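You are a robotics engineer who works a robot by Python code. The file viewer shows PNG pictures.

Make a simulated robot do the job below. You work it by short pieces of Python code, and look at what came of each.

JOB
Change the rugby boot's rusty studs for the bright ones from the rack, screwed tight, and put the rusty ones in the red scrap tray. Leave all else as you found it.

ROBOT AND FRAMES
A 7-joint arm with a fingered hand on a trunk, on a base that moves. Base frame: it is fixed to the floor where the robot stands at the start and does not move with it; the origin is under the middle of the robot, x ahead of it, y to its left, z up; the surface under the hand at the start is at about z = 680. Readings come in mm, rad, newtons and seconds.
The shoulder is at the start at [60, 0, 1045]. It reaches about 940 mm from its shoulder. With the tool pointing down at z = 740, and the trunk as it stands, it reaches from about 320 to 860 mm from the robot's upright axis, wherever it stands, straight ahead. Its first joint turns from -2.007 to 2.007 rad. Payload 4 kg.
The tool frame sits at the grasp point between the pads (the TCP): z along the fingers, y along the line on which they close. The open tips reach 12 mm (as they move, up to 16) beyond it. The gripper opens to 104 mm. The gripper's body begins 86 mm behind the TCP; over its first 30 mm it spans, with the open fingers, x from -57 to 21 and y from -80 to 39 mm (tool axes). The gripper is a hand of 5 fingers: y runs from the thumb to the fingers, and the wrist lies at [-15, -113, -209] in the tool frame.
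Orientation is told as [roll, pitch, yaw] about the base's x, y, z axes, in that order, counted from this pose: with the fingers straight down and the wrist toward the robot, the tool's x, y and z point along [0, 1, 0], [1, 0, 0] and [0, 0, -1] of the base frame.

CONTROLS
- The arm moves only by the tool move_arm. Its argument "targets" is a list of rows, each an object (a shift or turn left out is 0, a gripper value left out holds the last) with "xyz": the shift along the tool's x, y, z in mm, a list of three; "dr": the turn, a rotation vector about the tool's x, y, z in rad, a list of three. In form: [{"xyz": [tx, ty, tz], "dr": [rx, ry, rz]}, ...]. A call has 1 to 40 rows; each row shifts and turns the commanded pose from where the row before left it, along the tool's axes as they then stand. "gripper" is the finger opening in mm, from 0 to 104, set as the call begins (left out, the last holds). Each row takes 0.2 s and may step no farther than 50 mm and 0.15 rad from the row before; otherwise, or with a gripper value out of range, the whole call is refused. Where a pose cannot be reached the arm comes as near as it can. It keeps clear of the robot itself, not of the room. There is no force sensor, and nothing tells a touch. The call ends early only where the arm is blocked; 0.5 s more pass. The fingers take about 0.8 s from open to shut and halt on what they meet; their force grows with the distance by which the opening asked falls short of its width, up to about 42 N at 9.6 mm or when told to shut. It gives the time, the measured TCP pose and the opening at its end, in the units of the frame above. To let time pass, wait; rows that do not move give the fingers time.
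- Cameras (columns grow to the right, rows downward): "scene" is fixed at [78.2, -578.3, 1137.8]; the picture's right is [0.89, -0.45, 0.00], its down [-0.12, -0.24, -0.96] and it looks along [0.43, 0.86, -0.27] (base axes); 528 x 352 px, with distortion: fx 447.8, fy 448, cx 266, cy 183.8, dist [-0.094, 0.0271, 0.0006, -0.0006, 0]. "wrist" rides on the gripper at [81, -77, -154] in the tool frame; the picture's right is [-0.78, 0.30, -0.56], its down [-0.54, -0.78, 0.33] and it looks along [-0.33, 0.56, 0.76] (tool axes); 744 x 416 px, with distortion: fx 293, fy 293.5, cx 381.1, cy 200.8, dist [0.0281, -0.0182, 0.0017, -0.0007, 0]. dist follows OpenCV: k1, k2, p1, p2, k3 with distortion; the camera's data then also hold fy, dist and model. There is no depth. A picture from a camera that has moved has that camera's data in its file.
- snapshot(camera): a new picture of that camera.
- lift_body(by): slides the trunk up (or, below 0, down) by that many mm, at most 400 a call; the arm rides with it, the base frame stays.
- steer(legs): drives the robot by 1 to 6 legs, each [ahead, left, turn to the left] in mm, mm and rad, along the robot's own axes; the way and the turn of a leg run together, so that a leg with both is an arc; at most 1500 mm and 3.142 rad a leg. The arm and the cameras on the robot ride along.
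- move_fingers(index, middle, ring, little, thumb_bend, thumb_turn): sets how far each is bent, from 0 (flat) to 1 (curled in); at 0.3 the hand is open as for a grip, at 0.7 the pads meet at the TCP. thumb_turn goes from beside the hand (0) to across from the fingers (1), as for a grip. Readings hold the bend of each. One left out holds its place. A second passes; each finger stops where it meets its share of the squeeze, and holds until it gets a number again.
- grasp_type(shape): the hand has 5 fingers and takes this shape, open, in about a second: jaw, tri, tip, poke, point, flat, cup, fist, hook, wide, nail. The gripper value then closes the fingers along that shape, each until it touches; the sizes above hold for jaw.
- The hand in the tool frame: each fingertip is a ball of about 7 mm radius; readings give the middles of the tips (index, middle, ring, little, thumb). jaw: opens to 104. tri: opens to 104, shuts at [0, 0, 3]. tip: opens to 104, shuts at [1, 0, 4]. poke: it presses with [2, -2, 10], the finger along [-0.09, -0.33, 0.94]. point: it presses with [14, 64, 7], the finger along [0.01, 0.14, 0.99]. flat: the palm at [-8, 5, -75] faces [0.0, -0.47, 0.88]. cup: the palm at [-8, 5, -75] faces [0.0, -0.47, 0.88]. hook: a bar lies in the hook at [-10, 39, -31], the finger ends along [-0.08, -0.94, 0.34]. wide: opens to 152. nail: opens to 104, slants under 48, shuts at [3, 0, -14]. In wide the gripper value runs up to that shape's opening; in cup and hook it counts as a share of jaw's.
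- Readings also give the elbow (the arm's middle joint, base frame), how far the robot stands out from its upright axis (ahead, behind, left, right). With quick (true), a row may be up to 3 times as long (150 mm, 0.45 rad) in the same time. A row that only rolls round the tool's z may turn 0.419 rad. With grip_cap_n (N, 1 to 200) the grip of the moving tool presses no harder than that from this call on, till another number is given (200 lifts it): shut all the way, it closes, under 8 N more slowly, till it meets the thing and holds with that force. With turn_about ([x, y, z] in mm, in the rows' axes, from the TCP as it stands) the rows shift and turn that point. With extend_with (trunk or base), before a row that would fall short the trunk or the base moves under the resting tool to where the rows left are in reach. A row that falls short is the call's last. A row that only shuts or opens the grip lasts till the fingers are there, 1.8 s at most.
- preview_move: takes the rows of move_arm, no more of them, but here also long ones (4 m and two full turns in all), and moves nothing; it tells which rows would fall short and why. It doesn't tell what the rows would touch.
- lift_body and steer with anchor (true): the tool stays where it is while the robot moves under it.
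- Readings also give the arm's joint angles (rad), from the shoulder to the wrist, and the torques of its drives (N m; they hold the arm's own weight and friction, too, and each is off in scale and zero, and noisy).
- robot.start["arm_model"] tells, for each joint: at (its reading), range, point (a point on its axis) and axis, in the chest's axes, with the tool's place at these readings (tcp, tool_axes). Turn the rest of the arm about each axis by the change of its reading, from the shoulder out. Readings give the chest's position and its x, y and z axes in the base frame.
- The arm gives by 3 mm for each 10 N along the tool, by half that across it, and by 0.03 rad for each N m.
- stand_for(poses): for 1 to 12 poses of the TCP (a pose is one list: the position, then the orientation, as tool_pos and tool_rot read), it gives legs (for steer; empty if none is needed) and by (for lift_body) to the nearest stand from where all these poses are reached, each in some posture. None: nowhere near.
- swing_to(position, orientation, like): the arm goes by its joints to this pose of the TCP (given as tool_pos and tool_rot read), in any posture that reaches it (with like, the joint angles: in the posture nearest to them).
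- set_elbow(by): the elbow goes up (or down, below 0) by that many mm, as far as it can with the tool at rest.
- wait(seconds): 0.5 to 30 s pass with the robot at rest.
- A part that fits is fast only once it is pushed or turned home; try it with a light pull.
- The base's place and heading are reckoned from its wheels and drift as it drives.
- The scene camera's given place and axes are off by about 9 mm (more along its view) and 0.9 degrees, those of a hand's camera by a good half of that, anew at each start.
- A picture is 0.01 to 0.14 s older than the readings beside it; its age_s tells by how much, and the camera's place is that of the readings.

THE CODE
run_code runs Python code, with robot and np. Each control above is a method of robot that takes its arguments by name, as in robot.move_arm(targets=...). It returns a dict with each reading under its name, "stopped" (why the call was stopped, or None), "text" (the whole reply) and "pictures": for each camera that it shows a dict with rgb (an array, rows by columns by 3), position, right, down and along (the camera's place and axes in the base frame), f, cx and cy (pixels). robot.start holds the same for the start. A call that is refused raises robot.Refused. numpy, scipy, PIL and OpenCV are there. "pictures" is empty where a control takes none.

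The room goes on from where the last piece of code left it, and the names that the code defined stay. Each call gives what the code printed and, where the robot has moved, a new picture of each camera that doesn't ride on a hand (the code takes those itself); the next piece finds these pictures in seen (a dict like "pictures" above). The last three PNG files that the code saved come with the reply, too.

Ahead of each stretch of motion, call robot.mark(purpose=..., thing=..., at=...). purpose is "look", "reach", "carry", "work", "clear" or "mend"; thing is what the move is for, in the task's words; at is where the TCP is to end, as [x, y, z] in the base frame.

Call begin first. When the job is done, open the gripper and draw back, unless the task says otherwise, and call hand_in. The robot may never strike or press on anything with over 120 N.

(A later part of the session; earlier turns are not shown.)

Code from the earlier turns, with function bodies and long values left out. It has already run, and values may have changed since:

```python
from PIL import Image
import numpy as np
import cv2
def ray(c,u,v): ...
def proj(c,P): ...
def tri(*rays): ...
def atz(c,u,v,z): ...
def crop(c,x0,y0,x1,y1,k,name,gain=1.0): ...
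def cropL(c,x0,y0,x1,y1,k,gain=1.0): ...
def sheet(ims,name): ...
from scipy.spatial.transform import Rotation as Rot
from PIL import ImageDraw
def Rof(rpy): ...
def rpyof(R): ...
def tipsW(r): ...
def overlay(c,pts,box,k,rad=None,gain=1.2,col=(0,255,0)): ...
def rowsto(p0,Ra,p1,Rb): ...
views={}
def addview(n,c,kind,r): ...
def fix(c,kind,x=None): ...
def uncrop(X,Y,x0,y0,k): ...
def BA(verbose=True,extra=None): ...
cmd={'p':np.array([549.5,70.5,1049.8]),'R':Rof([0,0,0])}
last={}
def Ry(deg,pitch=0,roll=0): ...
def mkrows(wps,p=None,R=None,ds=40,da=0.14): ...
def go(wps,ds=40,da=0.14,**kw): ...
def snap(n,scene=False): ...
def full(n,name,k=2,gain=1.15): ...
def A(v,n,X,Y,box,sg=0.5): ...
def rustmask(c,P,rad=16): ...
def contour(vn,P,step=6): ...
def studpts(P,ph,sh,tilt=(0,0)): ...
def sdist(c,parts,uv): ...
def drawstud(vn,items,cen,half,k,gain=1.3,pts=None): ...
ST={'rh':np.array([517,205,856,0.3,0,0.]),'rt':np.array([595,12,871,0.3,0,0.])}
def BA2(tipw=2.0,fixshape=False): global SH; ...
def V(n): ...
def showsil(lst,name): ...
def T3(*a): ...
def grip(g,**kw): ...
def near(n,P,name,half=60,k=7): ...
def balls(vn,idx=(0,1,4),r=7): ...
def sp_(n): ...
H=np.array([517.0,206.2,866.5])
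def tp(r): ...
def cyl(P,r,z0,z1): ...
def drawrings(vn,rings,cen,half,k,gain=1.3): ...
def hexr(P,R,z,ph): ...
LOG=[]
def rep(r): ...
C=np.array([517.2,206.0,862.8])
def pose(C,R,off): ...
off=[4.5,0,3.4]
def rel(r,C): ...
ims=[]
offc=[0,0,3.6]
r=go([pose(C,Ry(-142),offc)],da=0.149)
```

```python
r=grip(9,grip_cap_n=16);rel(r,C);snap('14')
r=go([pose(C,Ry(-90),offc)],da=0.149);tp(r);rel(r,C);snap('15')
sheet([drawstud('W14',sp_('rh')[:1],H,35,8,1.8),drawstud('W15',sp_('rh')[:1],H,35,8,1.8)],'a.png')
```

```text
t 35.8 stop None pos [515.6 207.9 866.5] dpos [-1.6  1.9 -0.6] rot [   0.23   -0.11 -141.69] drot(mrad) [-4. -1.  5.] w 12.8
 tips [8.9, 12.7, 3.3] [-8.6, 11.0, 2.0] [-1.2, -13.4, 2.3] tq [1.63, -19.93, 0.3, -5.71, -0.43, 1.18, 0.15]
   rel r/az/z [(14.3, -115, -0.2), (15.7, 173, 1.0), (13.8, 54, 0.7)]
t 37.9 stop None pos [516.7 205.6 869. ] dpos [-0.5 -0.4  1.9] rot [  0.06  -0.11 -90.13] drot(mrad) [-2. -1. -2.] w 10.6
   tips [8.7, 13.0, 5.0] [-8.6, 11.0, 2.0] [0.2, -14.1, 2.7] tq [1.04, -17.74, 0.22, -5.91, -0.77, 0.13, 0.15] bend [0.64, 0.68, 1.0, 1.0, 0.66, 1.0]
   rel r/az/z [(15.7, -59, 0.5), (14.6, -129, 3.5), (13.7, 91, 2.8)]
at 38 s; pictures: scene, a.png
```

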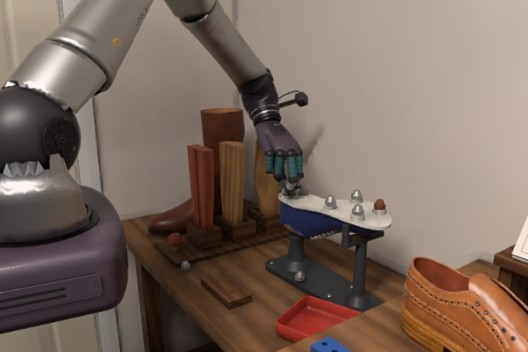

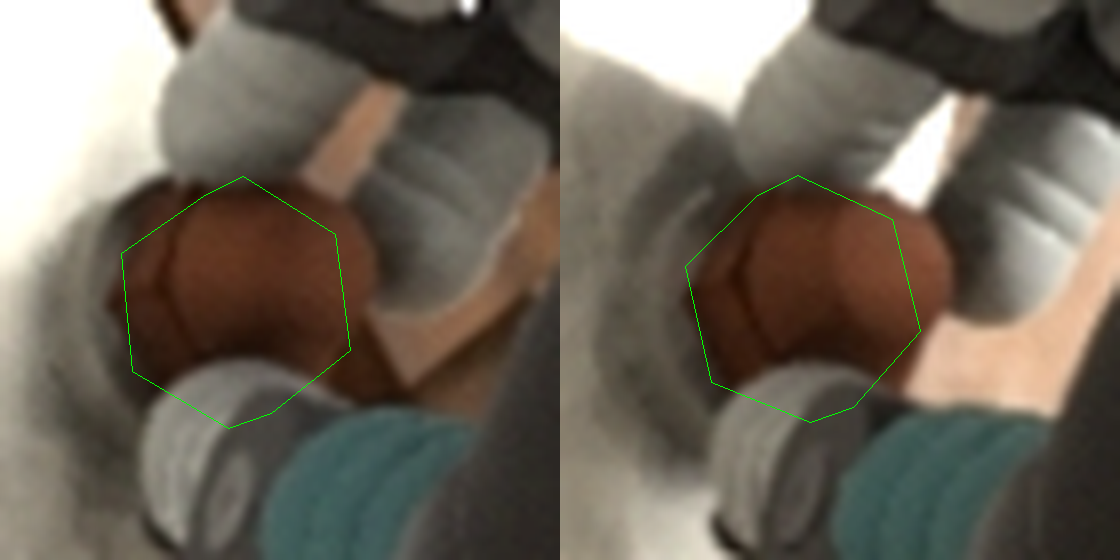

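```python
r=go([pose(C+[0,0,2],Ry(-38),offc)],da=0.149);tp(r);rel(r,C);snap('16',True)
sheet([drawstud('W16',sp_('rh')[:1],H,35,8,1.8),drawstud('S16',sp_('rh'),H,20,14,1.3),drawstud('S0',sp_('rh'),H,20,14,1.3)],'a.png')
```

```text
t 40.0 stop None pos [515.7 205.4 868.9] dpos [-1.5 -0.6 -0.2] rot [ -0.4    0.11 -38.1 ] drot(mrad) [-4.  6. -2.] w 11.1
   tips [8.7, 13.0, 5.0] [-8.6, 11.0, 2.0] [0.2, -14.1, 2.7] tq [-0.84, -16.29, 2.34, -6.89, -0.64, -0.67, 0.19] bend [0.64, 0.68, 1.0, 1.0, 0.66, 1.0]
   rel r/az/z [(14.2, -7, 0.3), (14.3, -83, 3.4), (15.0, 147, 2.7)]
at 40 s; pictures: scene, a.png
```

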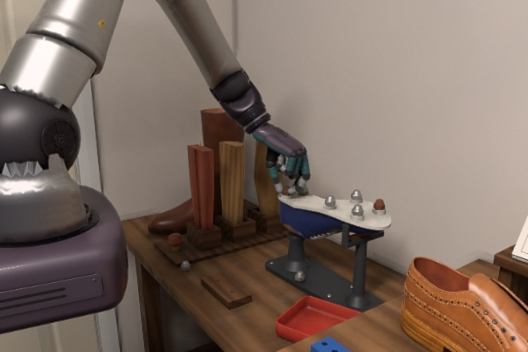

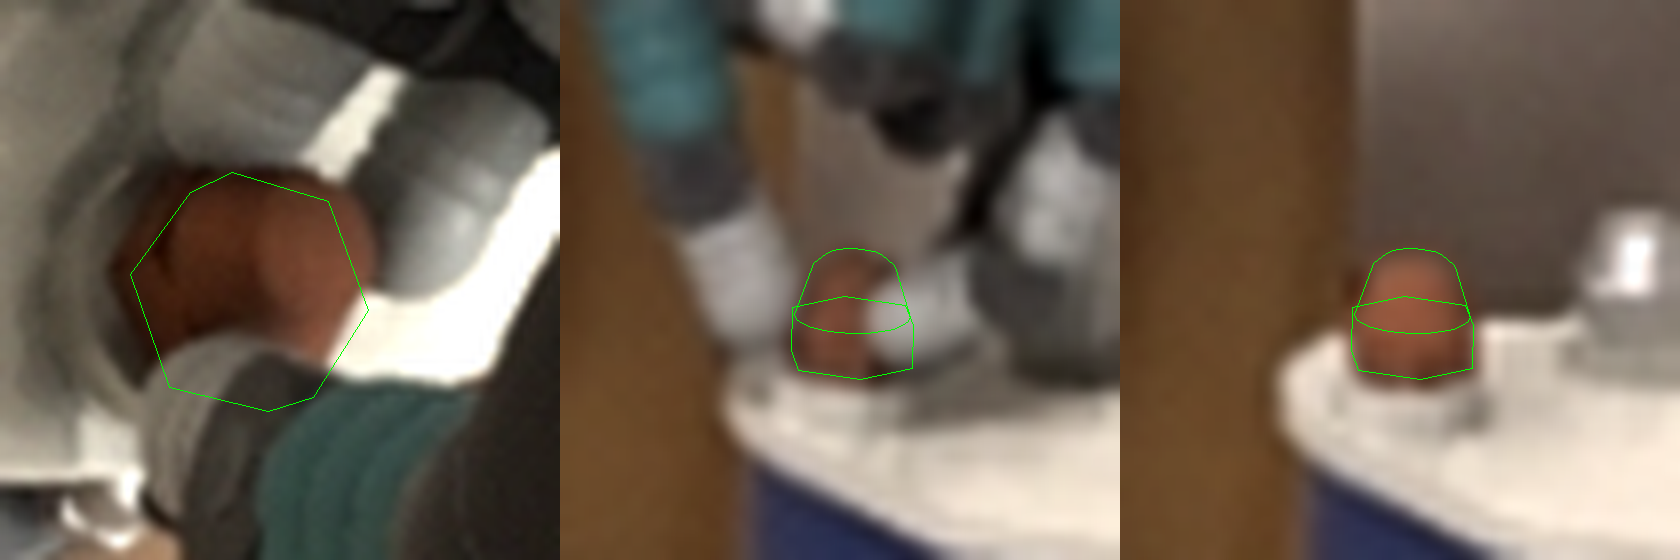

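```python
def rollto(deg,step=0.3,**kw):
    # pure roll about the tool's z
    cur=np.degrees(rpyof(cmd['R'])[2]);d=np.radians((deg-cur+180)%360-180);n=max(1,int(np.ceil(abs(d)/step)))
    r=robot.move_arm(targets=[{'dr':[0,0,float(-d/n)]}]*n,**kw);cmd['R']=cmd['R']@Rot.from_rotvec([0,0,-d]).as_matrix();rep(r);return r
def unstroke(C,a0,a1,tag,key,pull=5):
    grip(29)
    go([pose(C,Ry(np.degrees(rpyof(cmd['R'])[2])-8),offc)])
    rollto(a0)
    r=grip(9,grip_cap_n=18);rel(r,C);snap(tag+'a')
    r=go([pose(C,Ry(a1-16),offc),pose(C+[0,0,pull],Ry(a1),offc)],da=0.149);tp(r);rel(r,C);snap(tag+'b',True)
    sheet([drawstud('W'+tag+'a',sp_(key)[:1],C,35,8,1.8),drawstud('W'+tag+'b',sp_(key)[:1],C,35,8,1.8),drawstud('S'+tag+'b',sp_(key),C,20,14,1.3)],'a.png')
C=np.array([517.2,206.0,863.0])
unstroke(C,-143,-37,'17','rh')
```

```text
t 41.5 stop None pos [516.3 206.7 868.8] dpos [-0.9  0.7 -0.3] rot [ -0.29   0.11 -38.16] drot(mrad) [-3.  5. -3.] w 29.0
 tips [9.1, 22.2, 3.4] [-9.1, 21.9, 4.0] [0.2, -22.4, 3.5] tq [1.25, -15.09, 0.77, -5.56, -0.65, 0.39, 0.13]
t 42.3 stop None pos [516.3 206.7 866.3] dpos [-0.9  0.7 -0.3] rot [ -0.34   0.11 -45.78] drot(mrad) [-3.  6.  4.] w 29.0
t 44.1 stop None pos [515.5 207.2 867.1] dpos [-1.7  1.2  0.5] rot [  -0.11   -0.29 -142.9 ] drot(mrad) [-1.  5.  2.] w 29.0
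t 46.0 stop None pos [516.  207.1 866.6] dpos [-1.2  1.1  0. ] rot [  -0.23   -0.29 -142.9 ] drot(mrad) [0. 6. 2.] w 14.6
 tips [9.1, 13.2, 3.9] [-9.3, 9.7, 3.5] [0.6, -14.3, 1.8] tq [1.54, -20.49, 0.28, -5.81, -0.47, 1.24, 0.15]
   rel r/az/z [(15.4, -114, -0.3), (14.8, 170, 0.2), (14.0, 41, 1.7)]
t 49.2 stop None pos [515.7 204.8 873.7] dpos [-1.5 -1.2  2.1] rot [ -0.23  -0.29 -36.78] drot(mrad) [-6. -2.  4.] w 13.2
   tips [8.5, 9.4, 3.6] [-9.3, 9.7, 3.5] [-0.4, -10.4, 0.9] tq [0.05, -15.24, 1.43, -6.11, -0.7, -0.32, 0.13] bend [0.7, 0.69, 1.0, 1.0, 0.65, 1.0]
   rel r/az/z [(11.1, 0, 7.1), (14.5, -87, 7.3), (11.1, 155, 9.7)]
at 49 s; pictures: scene, a.png
```

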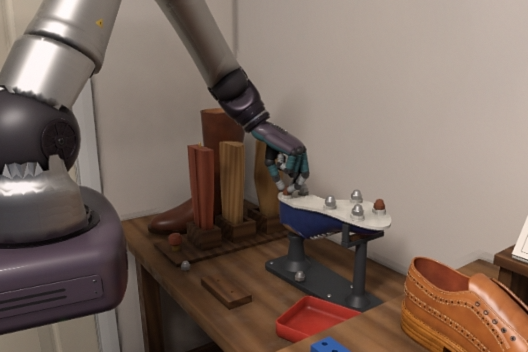

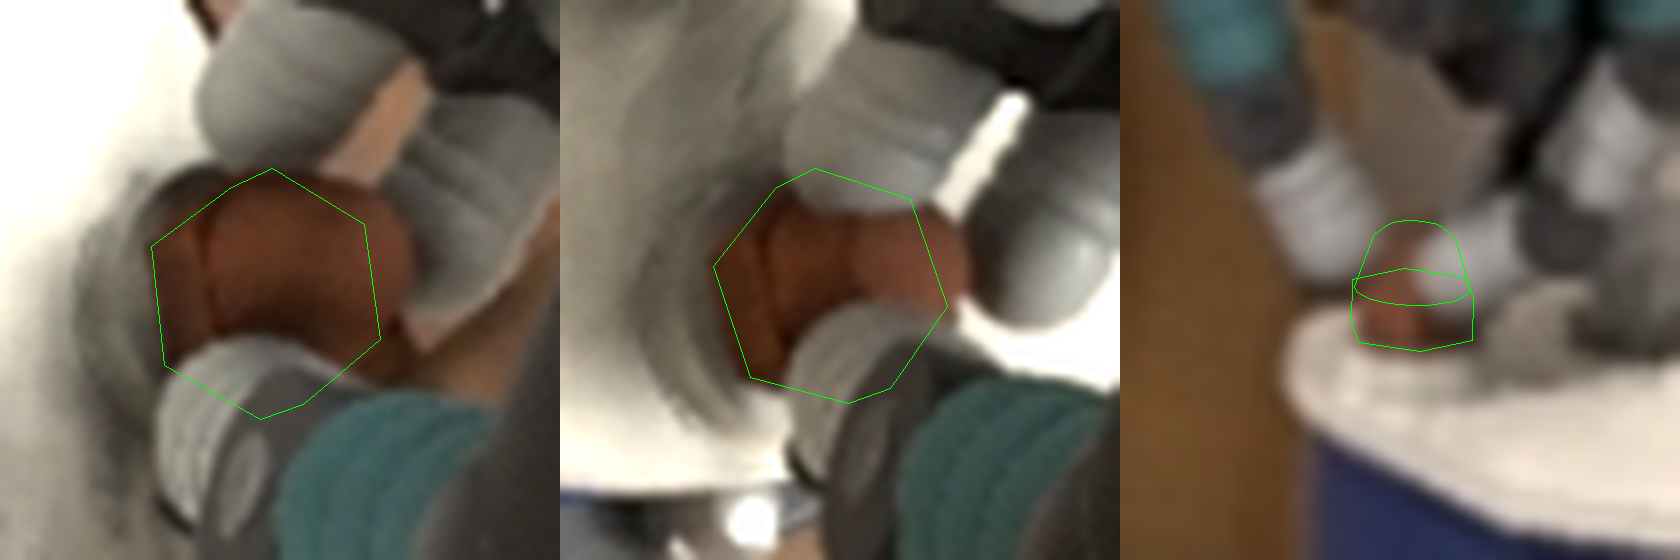

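```python
def topview(vn,P,z,half=16,k=14,gain=1.9):
    c=V(vn);g=(np.arange(2*half*k)+.5)/k-half
    X,Y=np.meshgrid(g,-g)   # right = +x, up = +y
    uv=proj(c,np.c_[P[0]+X.ravel(),P[1]+Y.ravel(),np.full(X.size,z)]).astype(np.float32)
    im=cv2.remap(c['rgb'],uv[:,0].reshape(X.shape),uv[:,1].reshape(X.shape),cv2.INTER_CUBIC)
    im=Image.fromarray(np.clip(255*(im/255.*gain)**0.85,0,255).astype(np.uint8));d=ImageDraw.Draw(im);m=half*k
    d.line([m-8,m,m+8,m],fill=(0,255,0));d.line([m,m-8,m,m+8],fill=(0,255,0));d.text((4,4),vn,fill=(255,255,0))
    return im
P=ST['rh'][:3]
sheet([topview(v,P,863.8) for v in ('W3','W13','W14','W15')],'a.png')
sheet([topview(v,P,863.8) for v in ('W16','W17a','W17b')],'b.png')
sheet([drawstud(v,[],P,12,22,1.3) for v in ('S0','S16','S17b')],'c.png')
```

```text
at 49 s; pictures: a.png, b.png, c.png
```

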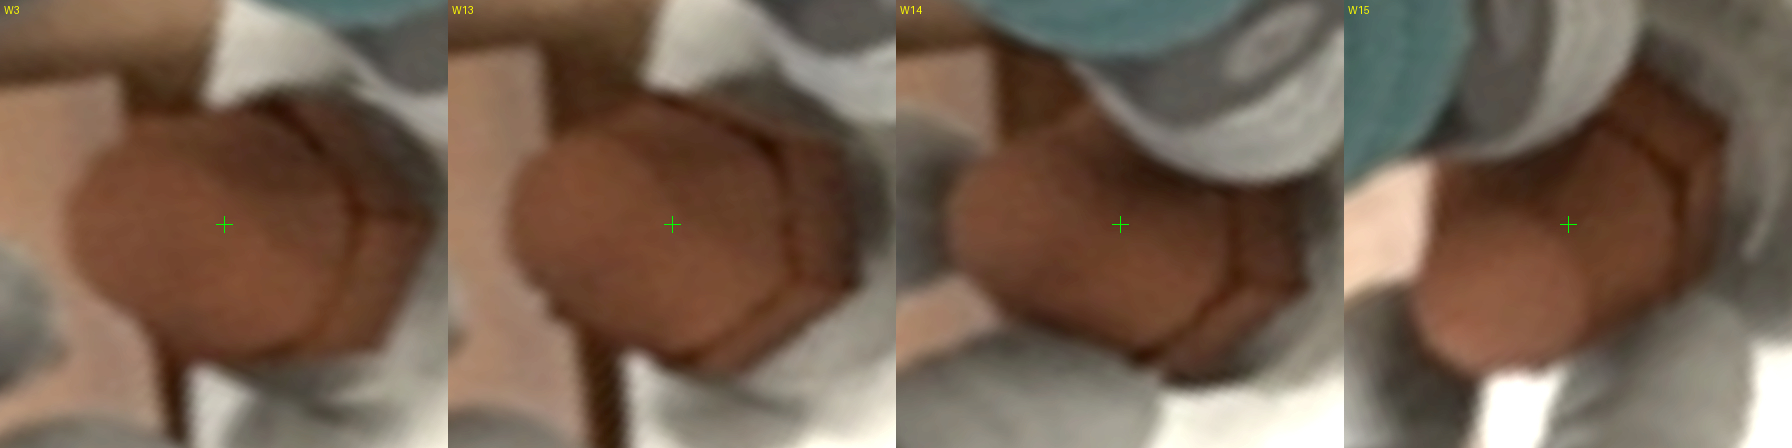

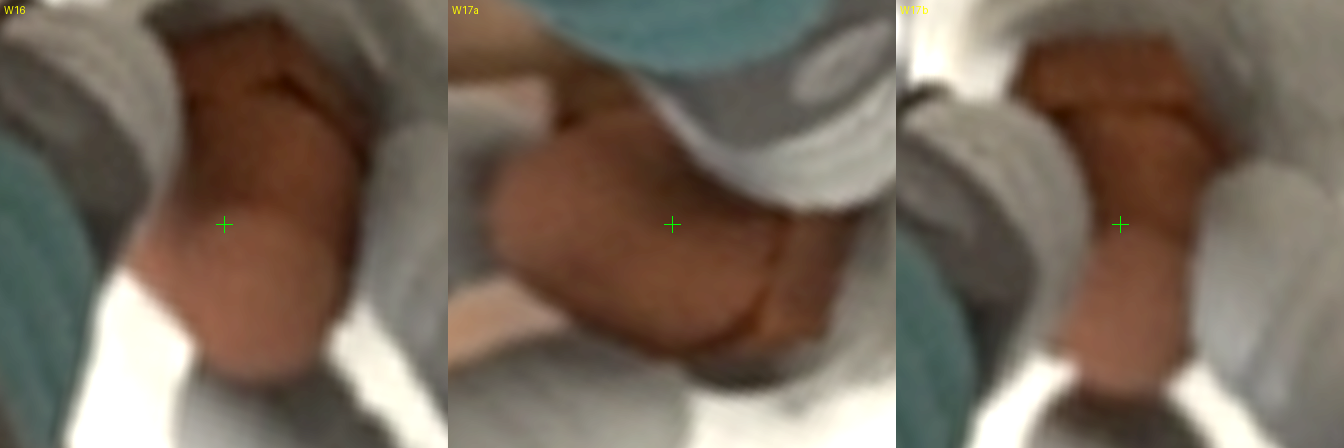

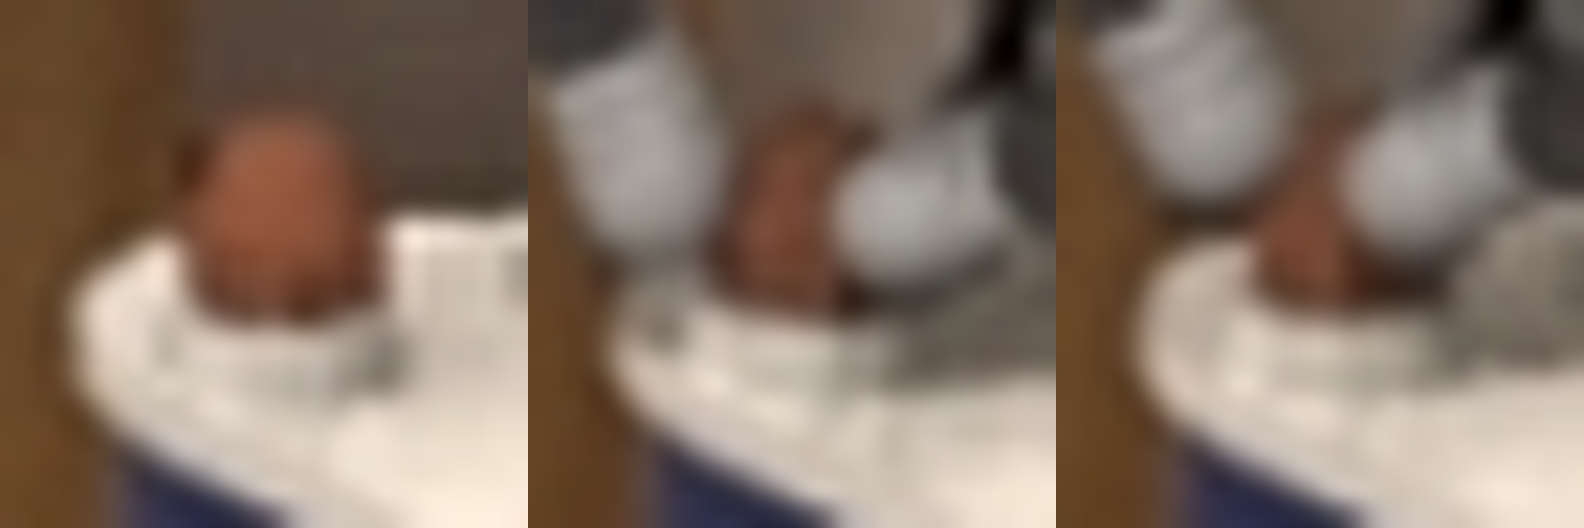

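```python
def unstroke(C,a0,a1,tag,key,pull=3,zt=None):
    grip(29)
    go([pose(C,Ry(np.degrees(rpyof(cmd['R'])[2])-8),offc)])
    rollto(a0)
    r=grip(9,grip_cap_n=18);rel(r,C);snap(tag+'a')
    r=go([pose(C,Ry(a1-16),offc),pose(C+[0,0,pull],Ry(a1),offc)],da=0.149);tp(r);rel(r,C);snap(tag+'b',True)
    P=ST[key][:3];zt=C[2]+2 if zt is None else zt
    sheet([topview('W'+tag+'a',P,zt,k=12),topview('W'+tag+'b',P,zt,k=12),drawstud('S'+tag+'b',[],P,12,16,1.3),drawstud('S0',[],P,12,16,1.3)],'a.png')
C=np.array([517.4,205.9,863.0])
unstroke(C,-143,-37,'18','rh',zt=865.8)
```

```text
t 50.5 stop None pos [515.2 206.5 872.8] dpos [-2.   0.5  1.2] rot [ -0.11  -0.11 -36.96] drot(mrad) [-3. -0.  1.] w 30.6
 tips [8.5, 20.9, 4.0] [-9.1, 21.7, 5.1] [-0.8, -22.3, 3.0] tq [1.17, -15.04, 0.78, -5.69, -0.64, 0.38, 0.13]
t 52.0 stop None pos [517.6 207.7 867.3] dpos [0.2 1.8 0.7] rot [ -0.23  -0.23 -44.81] drot(mrad) [-6. -0.  3.] w 29.8
t 53.7 stop None pos [517.1 207.6 866.9] dpos [-0.3  1.7  0.3] rot [   0.06   -0.23 -142.84] drot(mrad) [-3.  3.  3.] w 29.7
t 55.0 stop None pos [516.2 206.7 865.8] dpos [-1.2  0.8 -0.8] rot [   0.     -0.23 -142.67] drot(mrad) [-2.  3.  6.] w 14.4
 tips [9.1, 13.0, 3.3] [-8.5, 13.0, 3.8] [0.0, -13.7, 3.5] tq [0.93, -19.74, 0.77, -6.46, -0.17, 1.01, 0.11]
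   rel r/az/z [(15.5, -113, -0.4), (16.7, -179, -0.9), (13.3, 43, -0.8)]
t 58.2 stop None pos [515.9 203.4 866.6] dpos [-1.5 -2.5 -3. ] rot [ -0.57   0.17 -36.84] drot(mrad) [-6.  8.  3.] w 10.9
   tips [9.0, 15.0, 3.5] [-9.0, 9.8, 3.3] [-3.6, -11.7, 2.0] tq [-1.0, -19.16, 2.01, -8.97, -1.17, -0.61, 0.33] bend [0.65, 0.69, 1.0, 1.0, 0.65, 1.0]
   rel r/az/z [(16.4, -15, -0.0), (15.6, -87, 0.4), (13.1, 173, 1.7)]
at 58 s; pictures: scene, a.png
```

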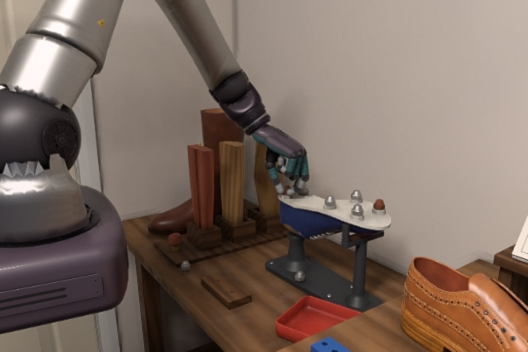

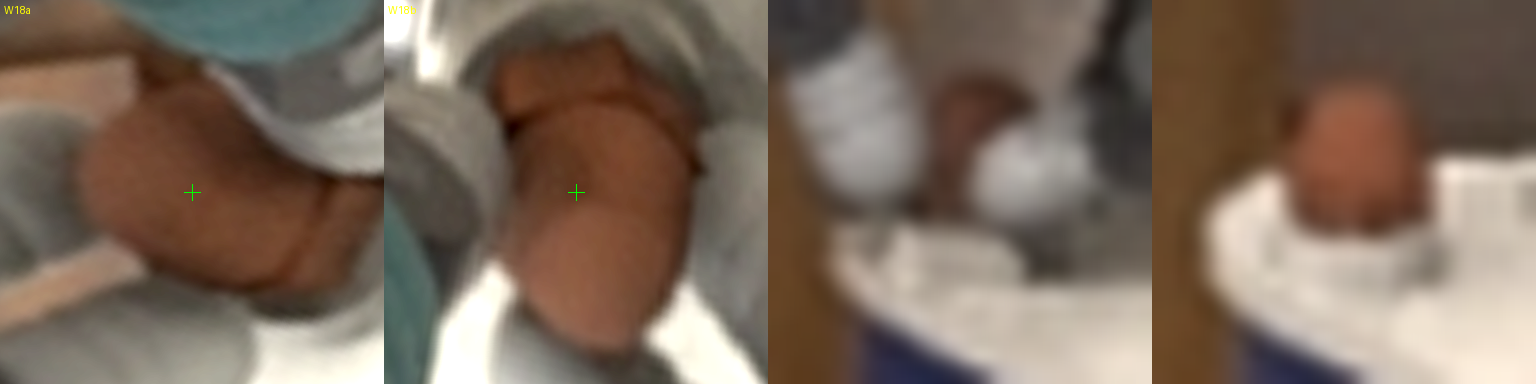

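```python
C=np.array([517.5,206.1,863.5])
unstroke(C,-143,-37,'19','rh',zt=866.5)
```

```text
t 59.7 stop None pos [515.7 206.7 869.3] dpos [-1.7  0.8 -0.3] rot [ -0.11   0.   -36.78] drot(mrad) [-2.  1.  4.] w 29.6
 tips [8.7, 22.2, 4.5] [-9.2, 22.3, 3.4] [1.0, -21.8, 3.0] tq [1.21, -14.93, 0.73, -5.7, -0.62, 0.38, 0.12]
t 60.5 stop None pos [515.7 206.  868.1] dpos [-1.8 -0.1  1. ] rot [ -0.23   0.11 -45.03] drot(mrad) [-1.  4. -1.] w 29.7
t 62.3 stop None pos [518.1 207.7 868.4] dpos [0.6 1.6 1.3] rot [   0.11   -0.06 -143.18] drot(mrad) [-2. -0. -3.] w 29.7
t 63.8 stop None pos [517.2 206.6 865.8] dpos [-0.3  0.5 -1.3] rot [   0.11   -0.06 -143.07] drot(mrad) [-2. -0. -1.] w 12.9
 tips [9.6, 13.4, 3.4] [-8.9, 11.5, 3.4] [0.0, -13.2, 3.4] tq [2.16, -20.39, -0.3, -5.46, -0.71, 1.28, 0.2]
   rel r/az/z [(16.1, -109, -1.1), (14.9, 177, -1.1), (13.3, 39, -1.1)]
t 67.0 stop None pos [516.3 206.3 868.1] dpos [-1.2  0.2 -2. ] rot [ -0.4    0.11 -37.01] drot(mrad) [-4.  6. -0.] w 12.0
   tips [9.5, 14.9, 4.0] [-9.5, 12.5, 4.2] [-0.1, -12.1, 3.1] tq [1.08, -17.92, 1.04, -7.05, -0.98, 0.32, 0.14] bend [0.64, 0.67, 1.0, 1.0, 0.66, 1.0]
   rel r/az/z [(16.4, -4, 0.5), (15.2, -78, 0.4), (13.2, 146, 1.5)]
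at 67 s; pictures: scene, a.png
```

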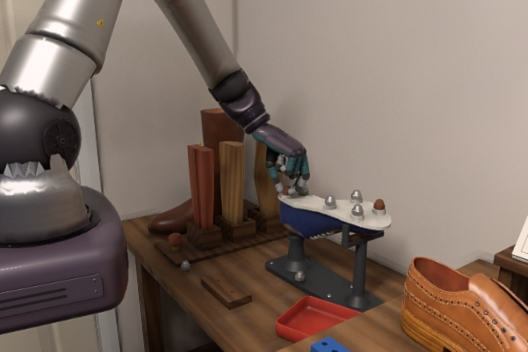

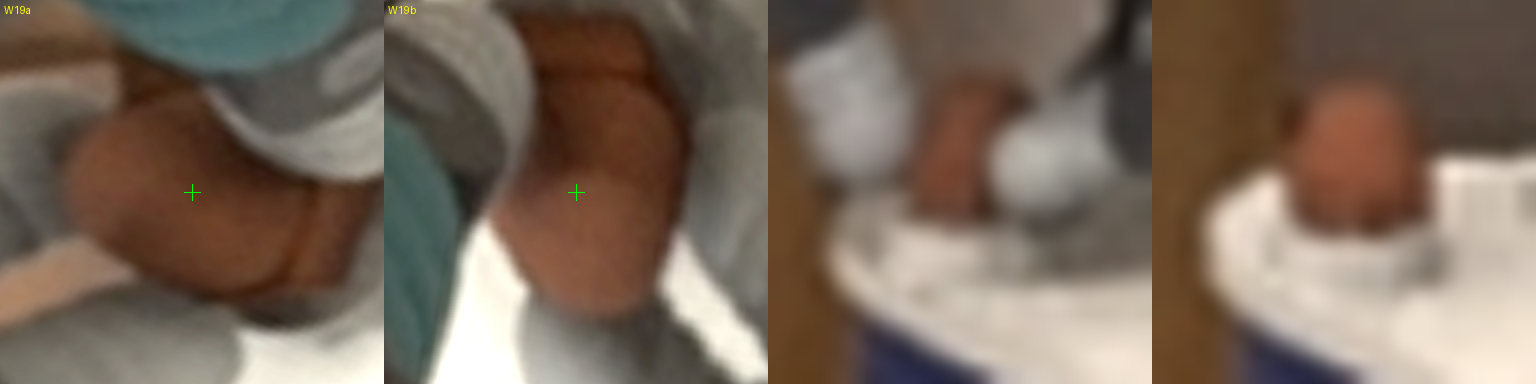

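```python
P=ST['rh'][:3];u,v=proj(V('S0'),P)[0];print(u,v)
for vn in ('S0','S2','S16','S17b','S18b','S19b'):
    a=views[vn]['c']['rgb'].astype(float)
    print(vn,[a[190:200,c,1].round(0).astype(int).tolist() for c in (285,286)])
sheet([drawstud(v,[],P+[0,0,4],9,18,1.4) for v in ('S0','S16','S17b','S18b','S19b')],'c.png')
sheet([drawstud(v,[],P,32,8,1.7) for v in ('W17b','W18b','W19b')],'b.png')
```

```text
286.33837228413904 193.17972040787066
S0 [[67, 67, 58, 57, 54, 71, 138, 149, 146, 155], [67, 65, 61, 58, 55, 76, 138, 147, 140, 149]]
S2 [[66, 64, 57, 56, 52, 72, 138, 151, 146, 155], [63, 63, 59, 55, 54, 73, 137, 146, 139, 149]]
S16 [[56, 55, 51, 51, 50, 93, 146, 148, 146, 166], [55, 53, 49, 51, 49, 80, 139, 146, 144, 156]]
S17b [[55, 56, 54, 53, 53, 95, 145, 147, 144, 165], [58, 56, 55, 54, 53, 89, 141, 144, 140, 158]]
S18b [[45, 41, 41, 43, 49, 88, 121, 119, 122, 138], [53, 59, 67, 62, 55, 86, 121, 122, 124, 149]]
S19b [[57, 52, 52, 52, 57, 95, 144, 145, 140, 147], [56, 51, 51, 50, 52, 92, 137, 138, 132, 150]]
at 67 s; pictures: c.png, b.png
```

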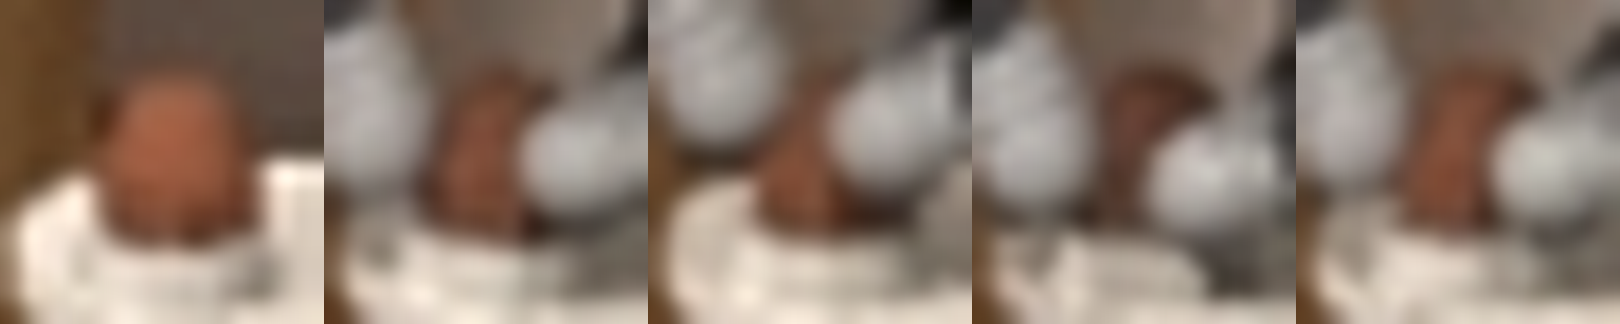

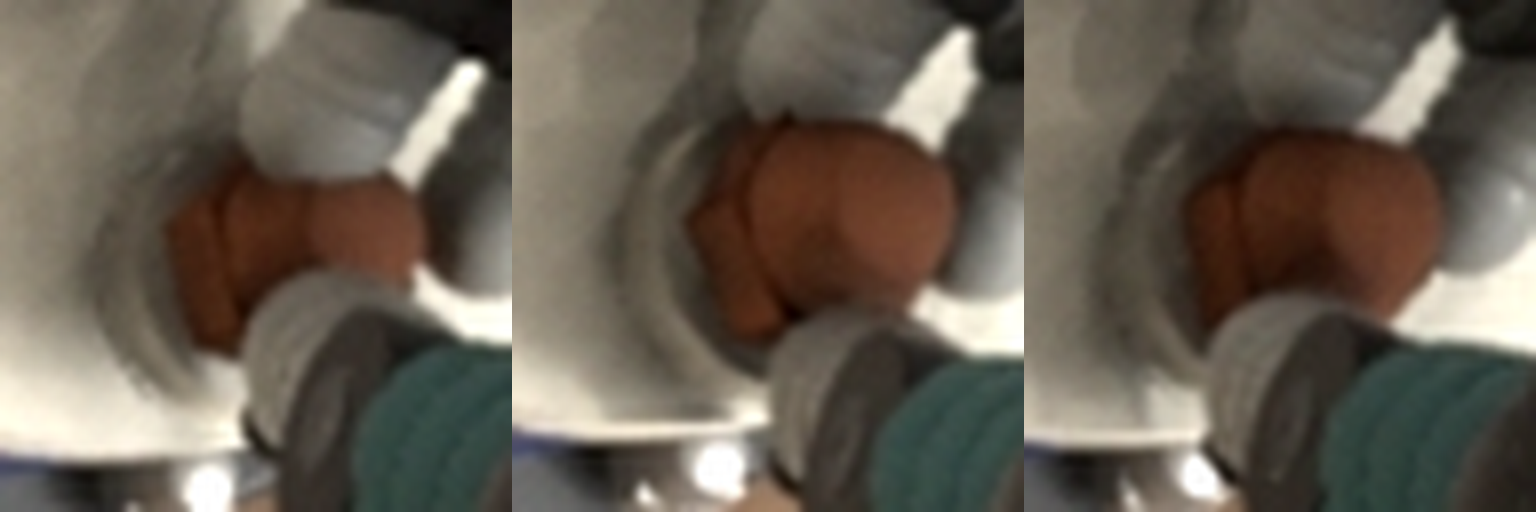

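```python
def rect(vn,P,z,xr,yr,k=8):
    c=V(vn);X,Y=np.meshgrid(np.arange(xr[0],xr[1],1/k),-np.arange(yr[0],yr[1],1/k))
    uv=proj(c,np.c_[P[0]+X.ravel(),P[1]+Y.ravel(),np.full(X.size,z)]).astype(np.float32)
    return cv2.remap(c['rgb'],uv[:,0].reshape(X.shape),uv[:,1].reshape(X.shape),cv2.INTER_CUBIC).astype(np.float32)
names=['W3','W13','W14','W17a','W18a','W19a'];k=8
R_=[rect(v,P,862,(-22,75),(-22,22)) for v in names]
def gm(a):
    g=np.log(a.mean(2)+10);g=cv2.GaussianBlur(g,(0,0),2);return np.hypot(*np.gradient(g)).astype(np.float32)
ref=gm(R_[0]);x0,x1,y0,y1=(22+30)*k,(22+68)*k,4*k,34*k
rows=[]
for v,a in zip(names,R_):
    m=cv2.matchTemplate(gm(a),ref[y0:y1,x0:x1],cv2.TM_CCOEFF_NORMED);_,mx,_,(px,py)=cv2.minMaxLoc(m)
    dx,dy=(px-x0)/k,-(py-y0)/k
    b=rect(v,P+[dx,dy,0],862,(-22,75),(-22,22))
    pr=b[22*k-8:22*k+8].mean(0);rg=(pr[:,0]-pr[:,1])/pr[:,0]
    # far edge of the dome, and the dark line at the cone's foot
    seg=pr[(22+4)*k:(22+11)*k,0];ed=np.abs(np.gradient(pr[:,2]))[4*k:16*k]
    print(v,round(mx,2),dx,dy,'dome edge',(np.argmax(ed)+4*k)/k-22,'cone foot',np.argmin(seg)/k+4)
    im=Image.fromarray(np.clip(b*1.6,0,255).astype(np.uint8));d=ImageDraw.Draw(im)
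    for X in(-12,8,14,43):d.line([(22+X)*k,0,(22+X)*k,44*k],fill=(0,255,0))
    rows.append(np.array(im))
Image.fromarray(np.vstack([np.hstack(rows[i:i+2]) for i in (0,2,4)])).save('a.png')
```

```text
W3 1.0 0.0 0.0 dome edge -13.0 cone foot 8.375
W13 0.9 -1.0 0.125 dome edge -12.375 cone foot 10.875
W14 0.9 -1.125 0.125 dome edge -12.625 cone foot 10.875
W17a 0.96 -1.0 0.125 dome edge -17.75 cone foot 7.5
W18a 0.96 0.625 1.125 dome edge -14.625 cone foot 8.0
W19a 0.95 -0.375 0.625 dome edge -15.375 cone foot 7.25
at 67 s; pictures: a.png
```

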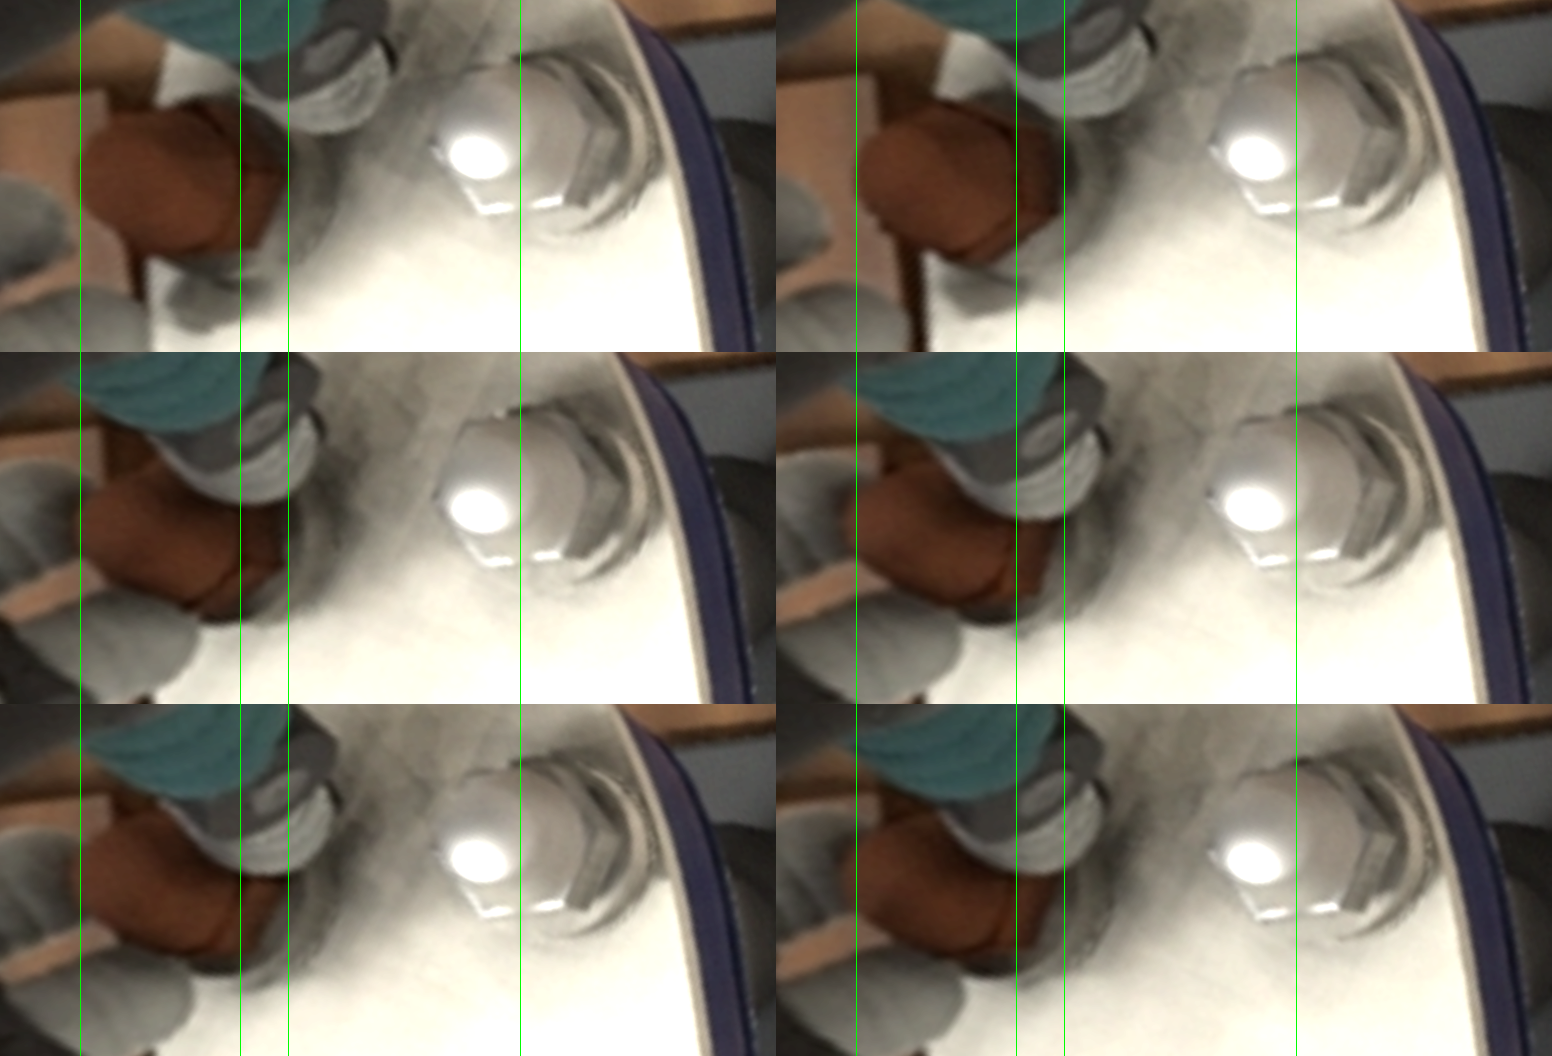

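```python
r=go([pose(C+[0,0,8],Ry(-35),offc)],ds=3);tp(r);rel(r,C);snap('20',True)
sheet([drawstud('W20',[],P,35,8,1.7),drawstud('S20',[],P+[0,0,6],14,20,1.4)],'a.png')
```

```text
t 68.2 stop None pos [517.7 206.1 875.7] dpos [0.2 0.  0.6] rot [ -0.34   0.   -35.12] drot(mrad) [-5.  3. -2.] w 10.1
   tips [8.1, 10.6, 3.1] [-9.8, 8.7, 2.7] [-3.1, -9.2, 1.3] tq [0.72, -16.96, 1.3, -8.14, -1.12, -0.4, 0.26] bend [0.68, 0.69, 1.0, 1.0, 0.67, 1.0]
   rel r/az/z [(13.5, 2, 9.1), (13.1, -83, 9.6), (9.5, 163, 10.9)]
at 68 s; pictures: scene, a.png
```

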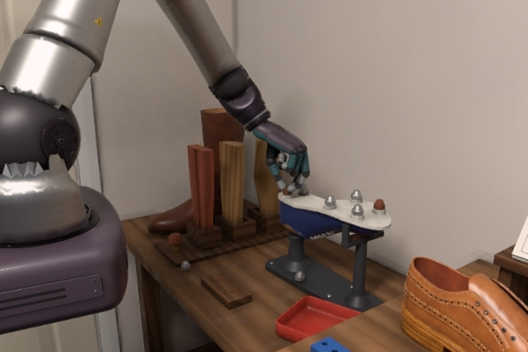

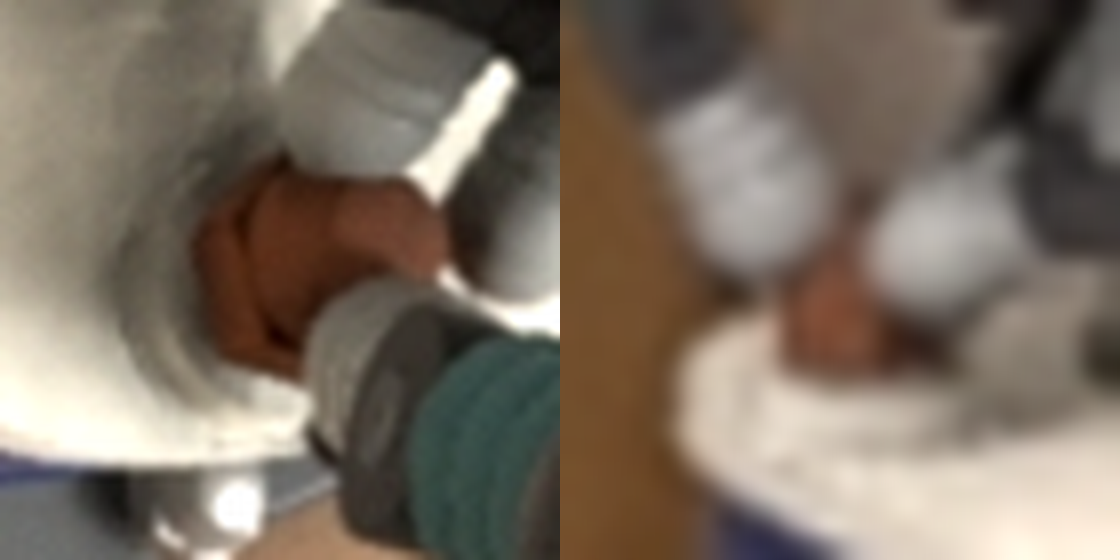

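```python
C=np.array([517.5,206.1,863.3])
unstroke(C,-143,-37,'21','rh',zt=865.8,pull=3.5)
```

```text
t 69.8 stop None pos [517.2 206.  875.4] dpos [-0.3 -0.1  0.3] rot [ -0.23   0.11 -35.12] drot(mrad) [-2.  4. -2.] w 28.7
 tips [8.2, 20.5, 3.5] [-8.0, 21.3, 3.7] [0.1, -22.0, 2.6] tq [1.19, -14.82, 0.64, -5.7, -0.62, 0.33, 0.11]
t 70.7 stop None pos [516.3 204.5 867.7] dpos [-1.2 -1.6  0.8] rot [ -0.29   0.11 -42.91] drot(mrad) [-2.  5.  1.] w 28.7
t 72.4 stop None pos [515.9 206.7 867.6] dpos [-1.6  0.6  0.7] rot [   0.17   -0.11 -143.12] drot(mrad) [-4. -0. -2.] w 28.7
t 73.9 stop None pos [516.4 206.5 867. ] dpos [-1.1  0.4  0.1] rot [   0.11   -0.06 -143.12] drot(mrad) [-2. -0. -2.] w 14.5
 tips [9.0, 14.2, 4.3] [-9.7, 11.7, 1.3] [0.1, -13.2, 2.0] tq [2.0, -19.65, -0.1, -5.47, -0.59, 1.32, 0.18]
   rel r/az/z [(16.9, -115, -0.6), (16.3, 176, 2.4), (12.6, 41, 1.7)]
t 77.1 stop None pos [515.4 205.3 869.3] dpos [-2.1 -0.8 -1.1] rot [ -0.34   0.06 -36.84] drot(mrad) [-4.  4.  3.] w 13.2
   tips [9.0, 14.2, 4.3] [-8.7, 12.9, 3.1] [0.0, -11.9, 2.3] tq [0.59, -16.3, 1.35, -6.32, -0.83, 0.0, 0.13] bend [0.65, 0.67, 1.0, 1.0, 0.66, 1.0]
   rel r/az/z [(14.8, -8, 1.6), (15.8, -79, 2.9), (13.2, 151, 3.7)]
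at 77 s; pictures: scene, a.png
```

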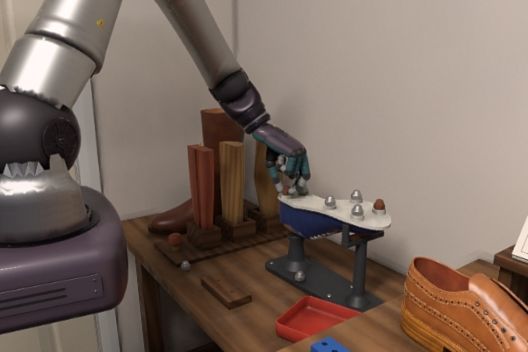

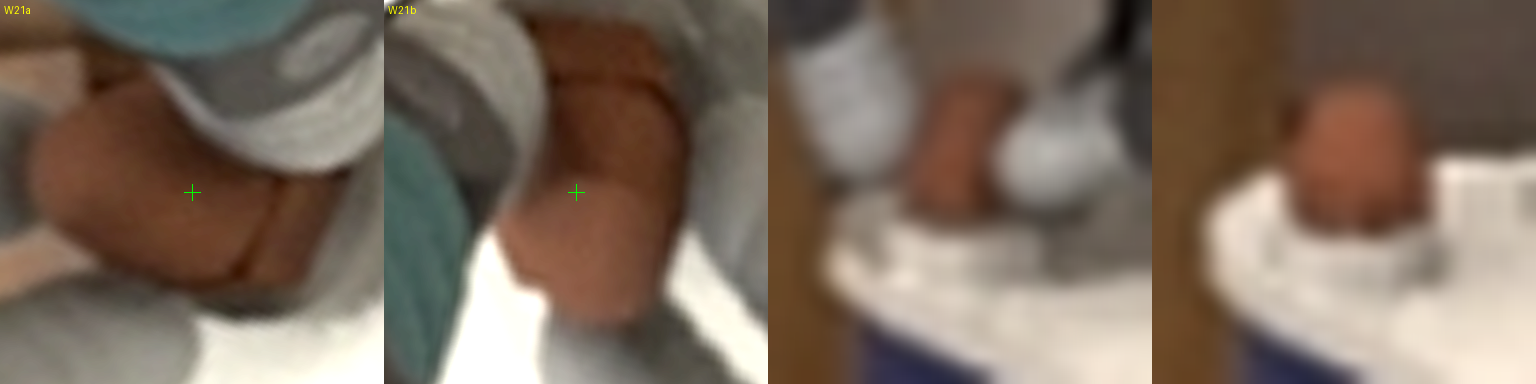

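```python
AM=robot.start['arm_model']
def fk(q):
    R=np.eye(3);t=np.zeros(3);pts=[];axs=[]
    for i in range(7):
        p=R@np.array(AM['point'][i])+t;a=R@np.array(AM['axis'][i]);a/=np.linalg.norm(a);pts.append(p);axs.append(a)
        Q=Rot.from_rotvec(a*(q[i]-AM['at'][i])).as_matrix();R=Q@R;t=Q@(t-p)+p
    return np.array(pts),np.array(axs),R@np.array(AM['tcp'])+t,R@np.array(AM['tool_axes']).T
def jac(q):
    pts,axs,tcp,_=fk(q);return np.array([np.r_[np.cross(a,tcp-p)/1000,a] for p,a in zip(pts,axs)])
def load(r,r0):
    J=jac(r['joint angles']);d=np.array(r['joint torques'])-np.array(r0['joint torques']);W=1/np.array([.5,.5,.4,.3,.1,.1,.03])
    A_=np.vstack([J*W[:,None],np.diag([0,0,0,3,3,3.])]);w_=np.linalg.lstsq(A_,np.r_[d*W,0,0,0],rcond=None)[0]
    return w_   # what the arm exerts at the TCP: N and N m
L=[l[0] for l in LOG]
for i,l in enumerate(LOG):
    r=l[0]
    if i+1<len(L) and L[i+1]['gripper_width']>25 and r['gripper_width']<20:
        print(r['clock'],np.array(r['tool_pos'])-l[1],load(r,L[i+1]))
i=[k for k,r in enumerate(L) if abs(r['clock']-69.8)<.06][0]
print('19b',load(L[i-2],L[i]),'21b',load(L[-1],L[i]))
for vn in ('S0','S2','S16','S17b','S18b','S19b','S20','S21b'):
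    a=views[vn]['c']['rgb'].astype(float)[183:198,286:288].mean(1)
    print(vn,(a[:,0]-a[:,1]).round(0).astype(int).tolist())
```

```text
Traceback (most recent call last):
  File "code34", line 19, in <module>
    print(r['clock'],np.array(r['tool_pos'])-l[1],load(r,L[i+1]))
                                                  ~~~~^^^^^^^^^^
  File "code34", line 13, in load
    A_=np.vstack([J*W[:,None],np.diag([0,0,0,3,3,3.])]);w_=np.linalg.lstsq(A_,np.r_[d*W,0,0,0],rcond=None)[0]
                                                           ~~~~~~~~~~~~~~~^^^^^^^^^^^^^^^^^^^^^^^^^^^^^^^^
numpy.linalg.LinAlgError: Incompatible dimensions
at 77 s; pictures: none, as the robot has not moved
```

```python
def load(r,r0):
    J=jac(r['joint angles']);d=np.array(r['joint torques'])-np.array(r0['joint torques']);W=1/np.array([.5,.5,.4,.3,.1,.1,.03])
    A_=np.vstack([J*W[:,None],np.diag([0,0,0,3,3,3.])]);return np.linalg.lstsq(A_,np.r_[d*W,np.zeros(6)],rcond=None)[0]
for i,l in enumerate(LOG):
    r=l[0]
    if i+1<len(L) and L[i+1]['gripper_width']>25 and r['gripper_width']<20:
        print(r['clock'],np.array(r['tool_pos'])-l[1],load(r,L[i+1]))
i=[k for k,r in enumerate(L) if abs(r['clock']-69.8)<.06][0]
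print('19b',load(L[i-2],L[i]),'21b',load(L[-1],L[i]))
for vn in ('S0','S2','S16','S17b','S18b','S19b','S20','S21b'):
    a=views[vn]['c']['rgb'].astype(float)[183:198,286:288].mean(1)
    print(vn,(a[:,0]-a[:,1]).round(0).astype(int).tolist())
```

```text
30.5 [-3.11  2.35 -1.5 ] [ 3.83 -5.29  1.78  0.24 -0.27  0.28]
40.0 [-1.5 -0.6 -0.2] [ 0.04  3.79  0.87  0.12 -0.12  0.16]
49.2 [-1.5 -1.2  2.1] [ 0.51  1.75 -0.91  0.11 -0.14  0.19]
58.2 [-1.5 -2.5 -3. ] [ 0.37  4.18  6.58  0.09 -0.33  0.14]
68.2 [0.2 0.  0.6] [ 2.45  2.5   2.77  0.02 -0.13  0.08]
19b [-1.25  0.29  5.89  0.12 -0.13  0.13] 21b [-0.78  0.94  2.08  0.1  -0.24  0.16]
S0 [12, 14, 19, 30, 40, 46, 48, 48, 46, 44, 38, 32, 22, 14, 10]
S2 [12, 13, 18, 27, 36, 42, 44, 46, 45, 43, 38, 32, 22, 14, 9]
S16 [10, 13, 16, 22, 27, 29, 30, 29, 28, 30, 28, 24, 18, 10, 6]
S17b [12, 12, 16, 20, 21, 20, 20, 24, 26, 28, 29, 24, 16, 11, 9]
S18b [12, 14, 16, 20, 24, 24, 22, 16, 13, 11, 10, 10, 10, 8, 8]
S19b [12, 16, 20, 26, 32, 32, 31, 28, 28, 27, 24, 20, 13, 10, 8]
S20 [11, 12, 12, 14, 16, 18, 22, 27, 30, 31, 29, 22, 14, 10, 9]
S21b [12, 16, 22, 28, 32, 32, 32, 32, 30, 29, 26, 20, 14, 10, 9]
at 77 s; pictures: none, as the robot has not moved
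```

```python
C=np.array([517.5,206.1,863.0])
unstroke(C,-143,-37,'22','rh',zt=866,pull=3.5)
def topedge(vn,cols=(286,288),r0=181,r1=198):
    a=views[vn]['c']['rgb'].astype(float)[r0:r1,cols[0]:cols[1]].mean(1);print(vn,(a[:,0]-a[:,1]).round(0).astype(int).tolist())
topedge('S21b');topedge('S22b');print(load(last['r'],L[i]))
```

```text
t 78.6 stop None pos [516.5 207.3 870.1] dpos [-1.   1.2 -0.3] rot [ -0.23   0.06 -36.84] drot(mrad) [-3.  3.  3.] w 30.6
 tips [8.9, 21.8, 4.1] [-8.7, 21.9, 4.1] [0.0, -22.9, 3.4] tq [1.26, -14.82, 0.73, -5.61, -0.67, 0.35, 0.12]
t 79.4 stop None pos [516.1 207.2 866.1] dpos [-1.4  1.1 -0.5] rot [ -0.29   0.17 -44.81] drot(mrad) [-1.  6.  3.] w 30.6
t 81.1 stop None pos [517.  207.  867.1] dpos [-0.5  0.9  0.5] rot [   0.29   -0.11 -142.95] drot(mrad) [-5. -1.  1.] w 30.6
t 82.6 stop None pos [517.8 205.8 866.4] dpos [ 0.3 -0.3 -0.2] rot [   0.17   -0.06 -142.95] drot(mrad) [-3. -1.  1.] w 12.2
 tips [8.6, 12.2, 4.9] [-9.4, 14.3, 2.9] [-0.1, -13.2, 3.4] tq [0.9, -20.55, 0.75, -5.74, -0.16, 1.4, 0.11]
   rel r/az/z [(15.1, -106, -1.5), (16.8, -175, 0.5), (13.3, 36, -0.0)]
t 85.8 stop None pos [518.2 207.  868.5] dpos [ 0.7  0.9 -1.6] rot [ -0.46   0.11 -37.07] drot(mrad) [-5.  6. -1.] w 11.6
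   tips [9.1, 10.5, 3.3] [-9.4, 14.3, 2.9] [-0.1, -13.2, 3.4] tq [2.06, -17.98, -0.66, -6.47, -1.26, 0.88, 0.14] bend [0.67, 0.65, 1.0, 1.0, 0.66, 1.0]
   rel r/az/z [(14.7, 7, 2.1), (16.5, -67, 2.6), (13.2, 139, 2.1)]
S21b [11, 12, 12, 16, 22, 28, 32, 32, 32, 32, 30, 29, 26, 20, 14, 10, 9]
S22b [10, 10, 12, 15, 22, 28, 32, 32, 32, 32, 30, 28, 24, 18, 12, 9, 9]
[-0.88 -2.64  6.11  0.15 -0.29  0.15]
at 86 s; pictures: scene, a.png
```

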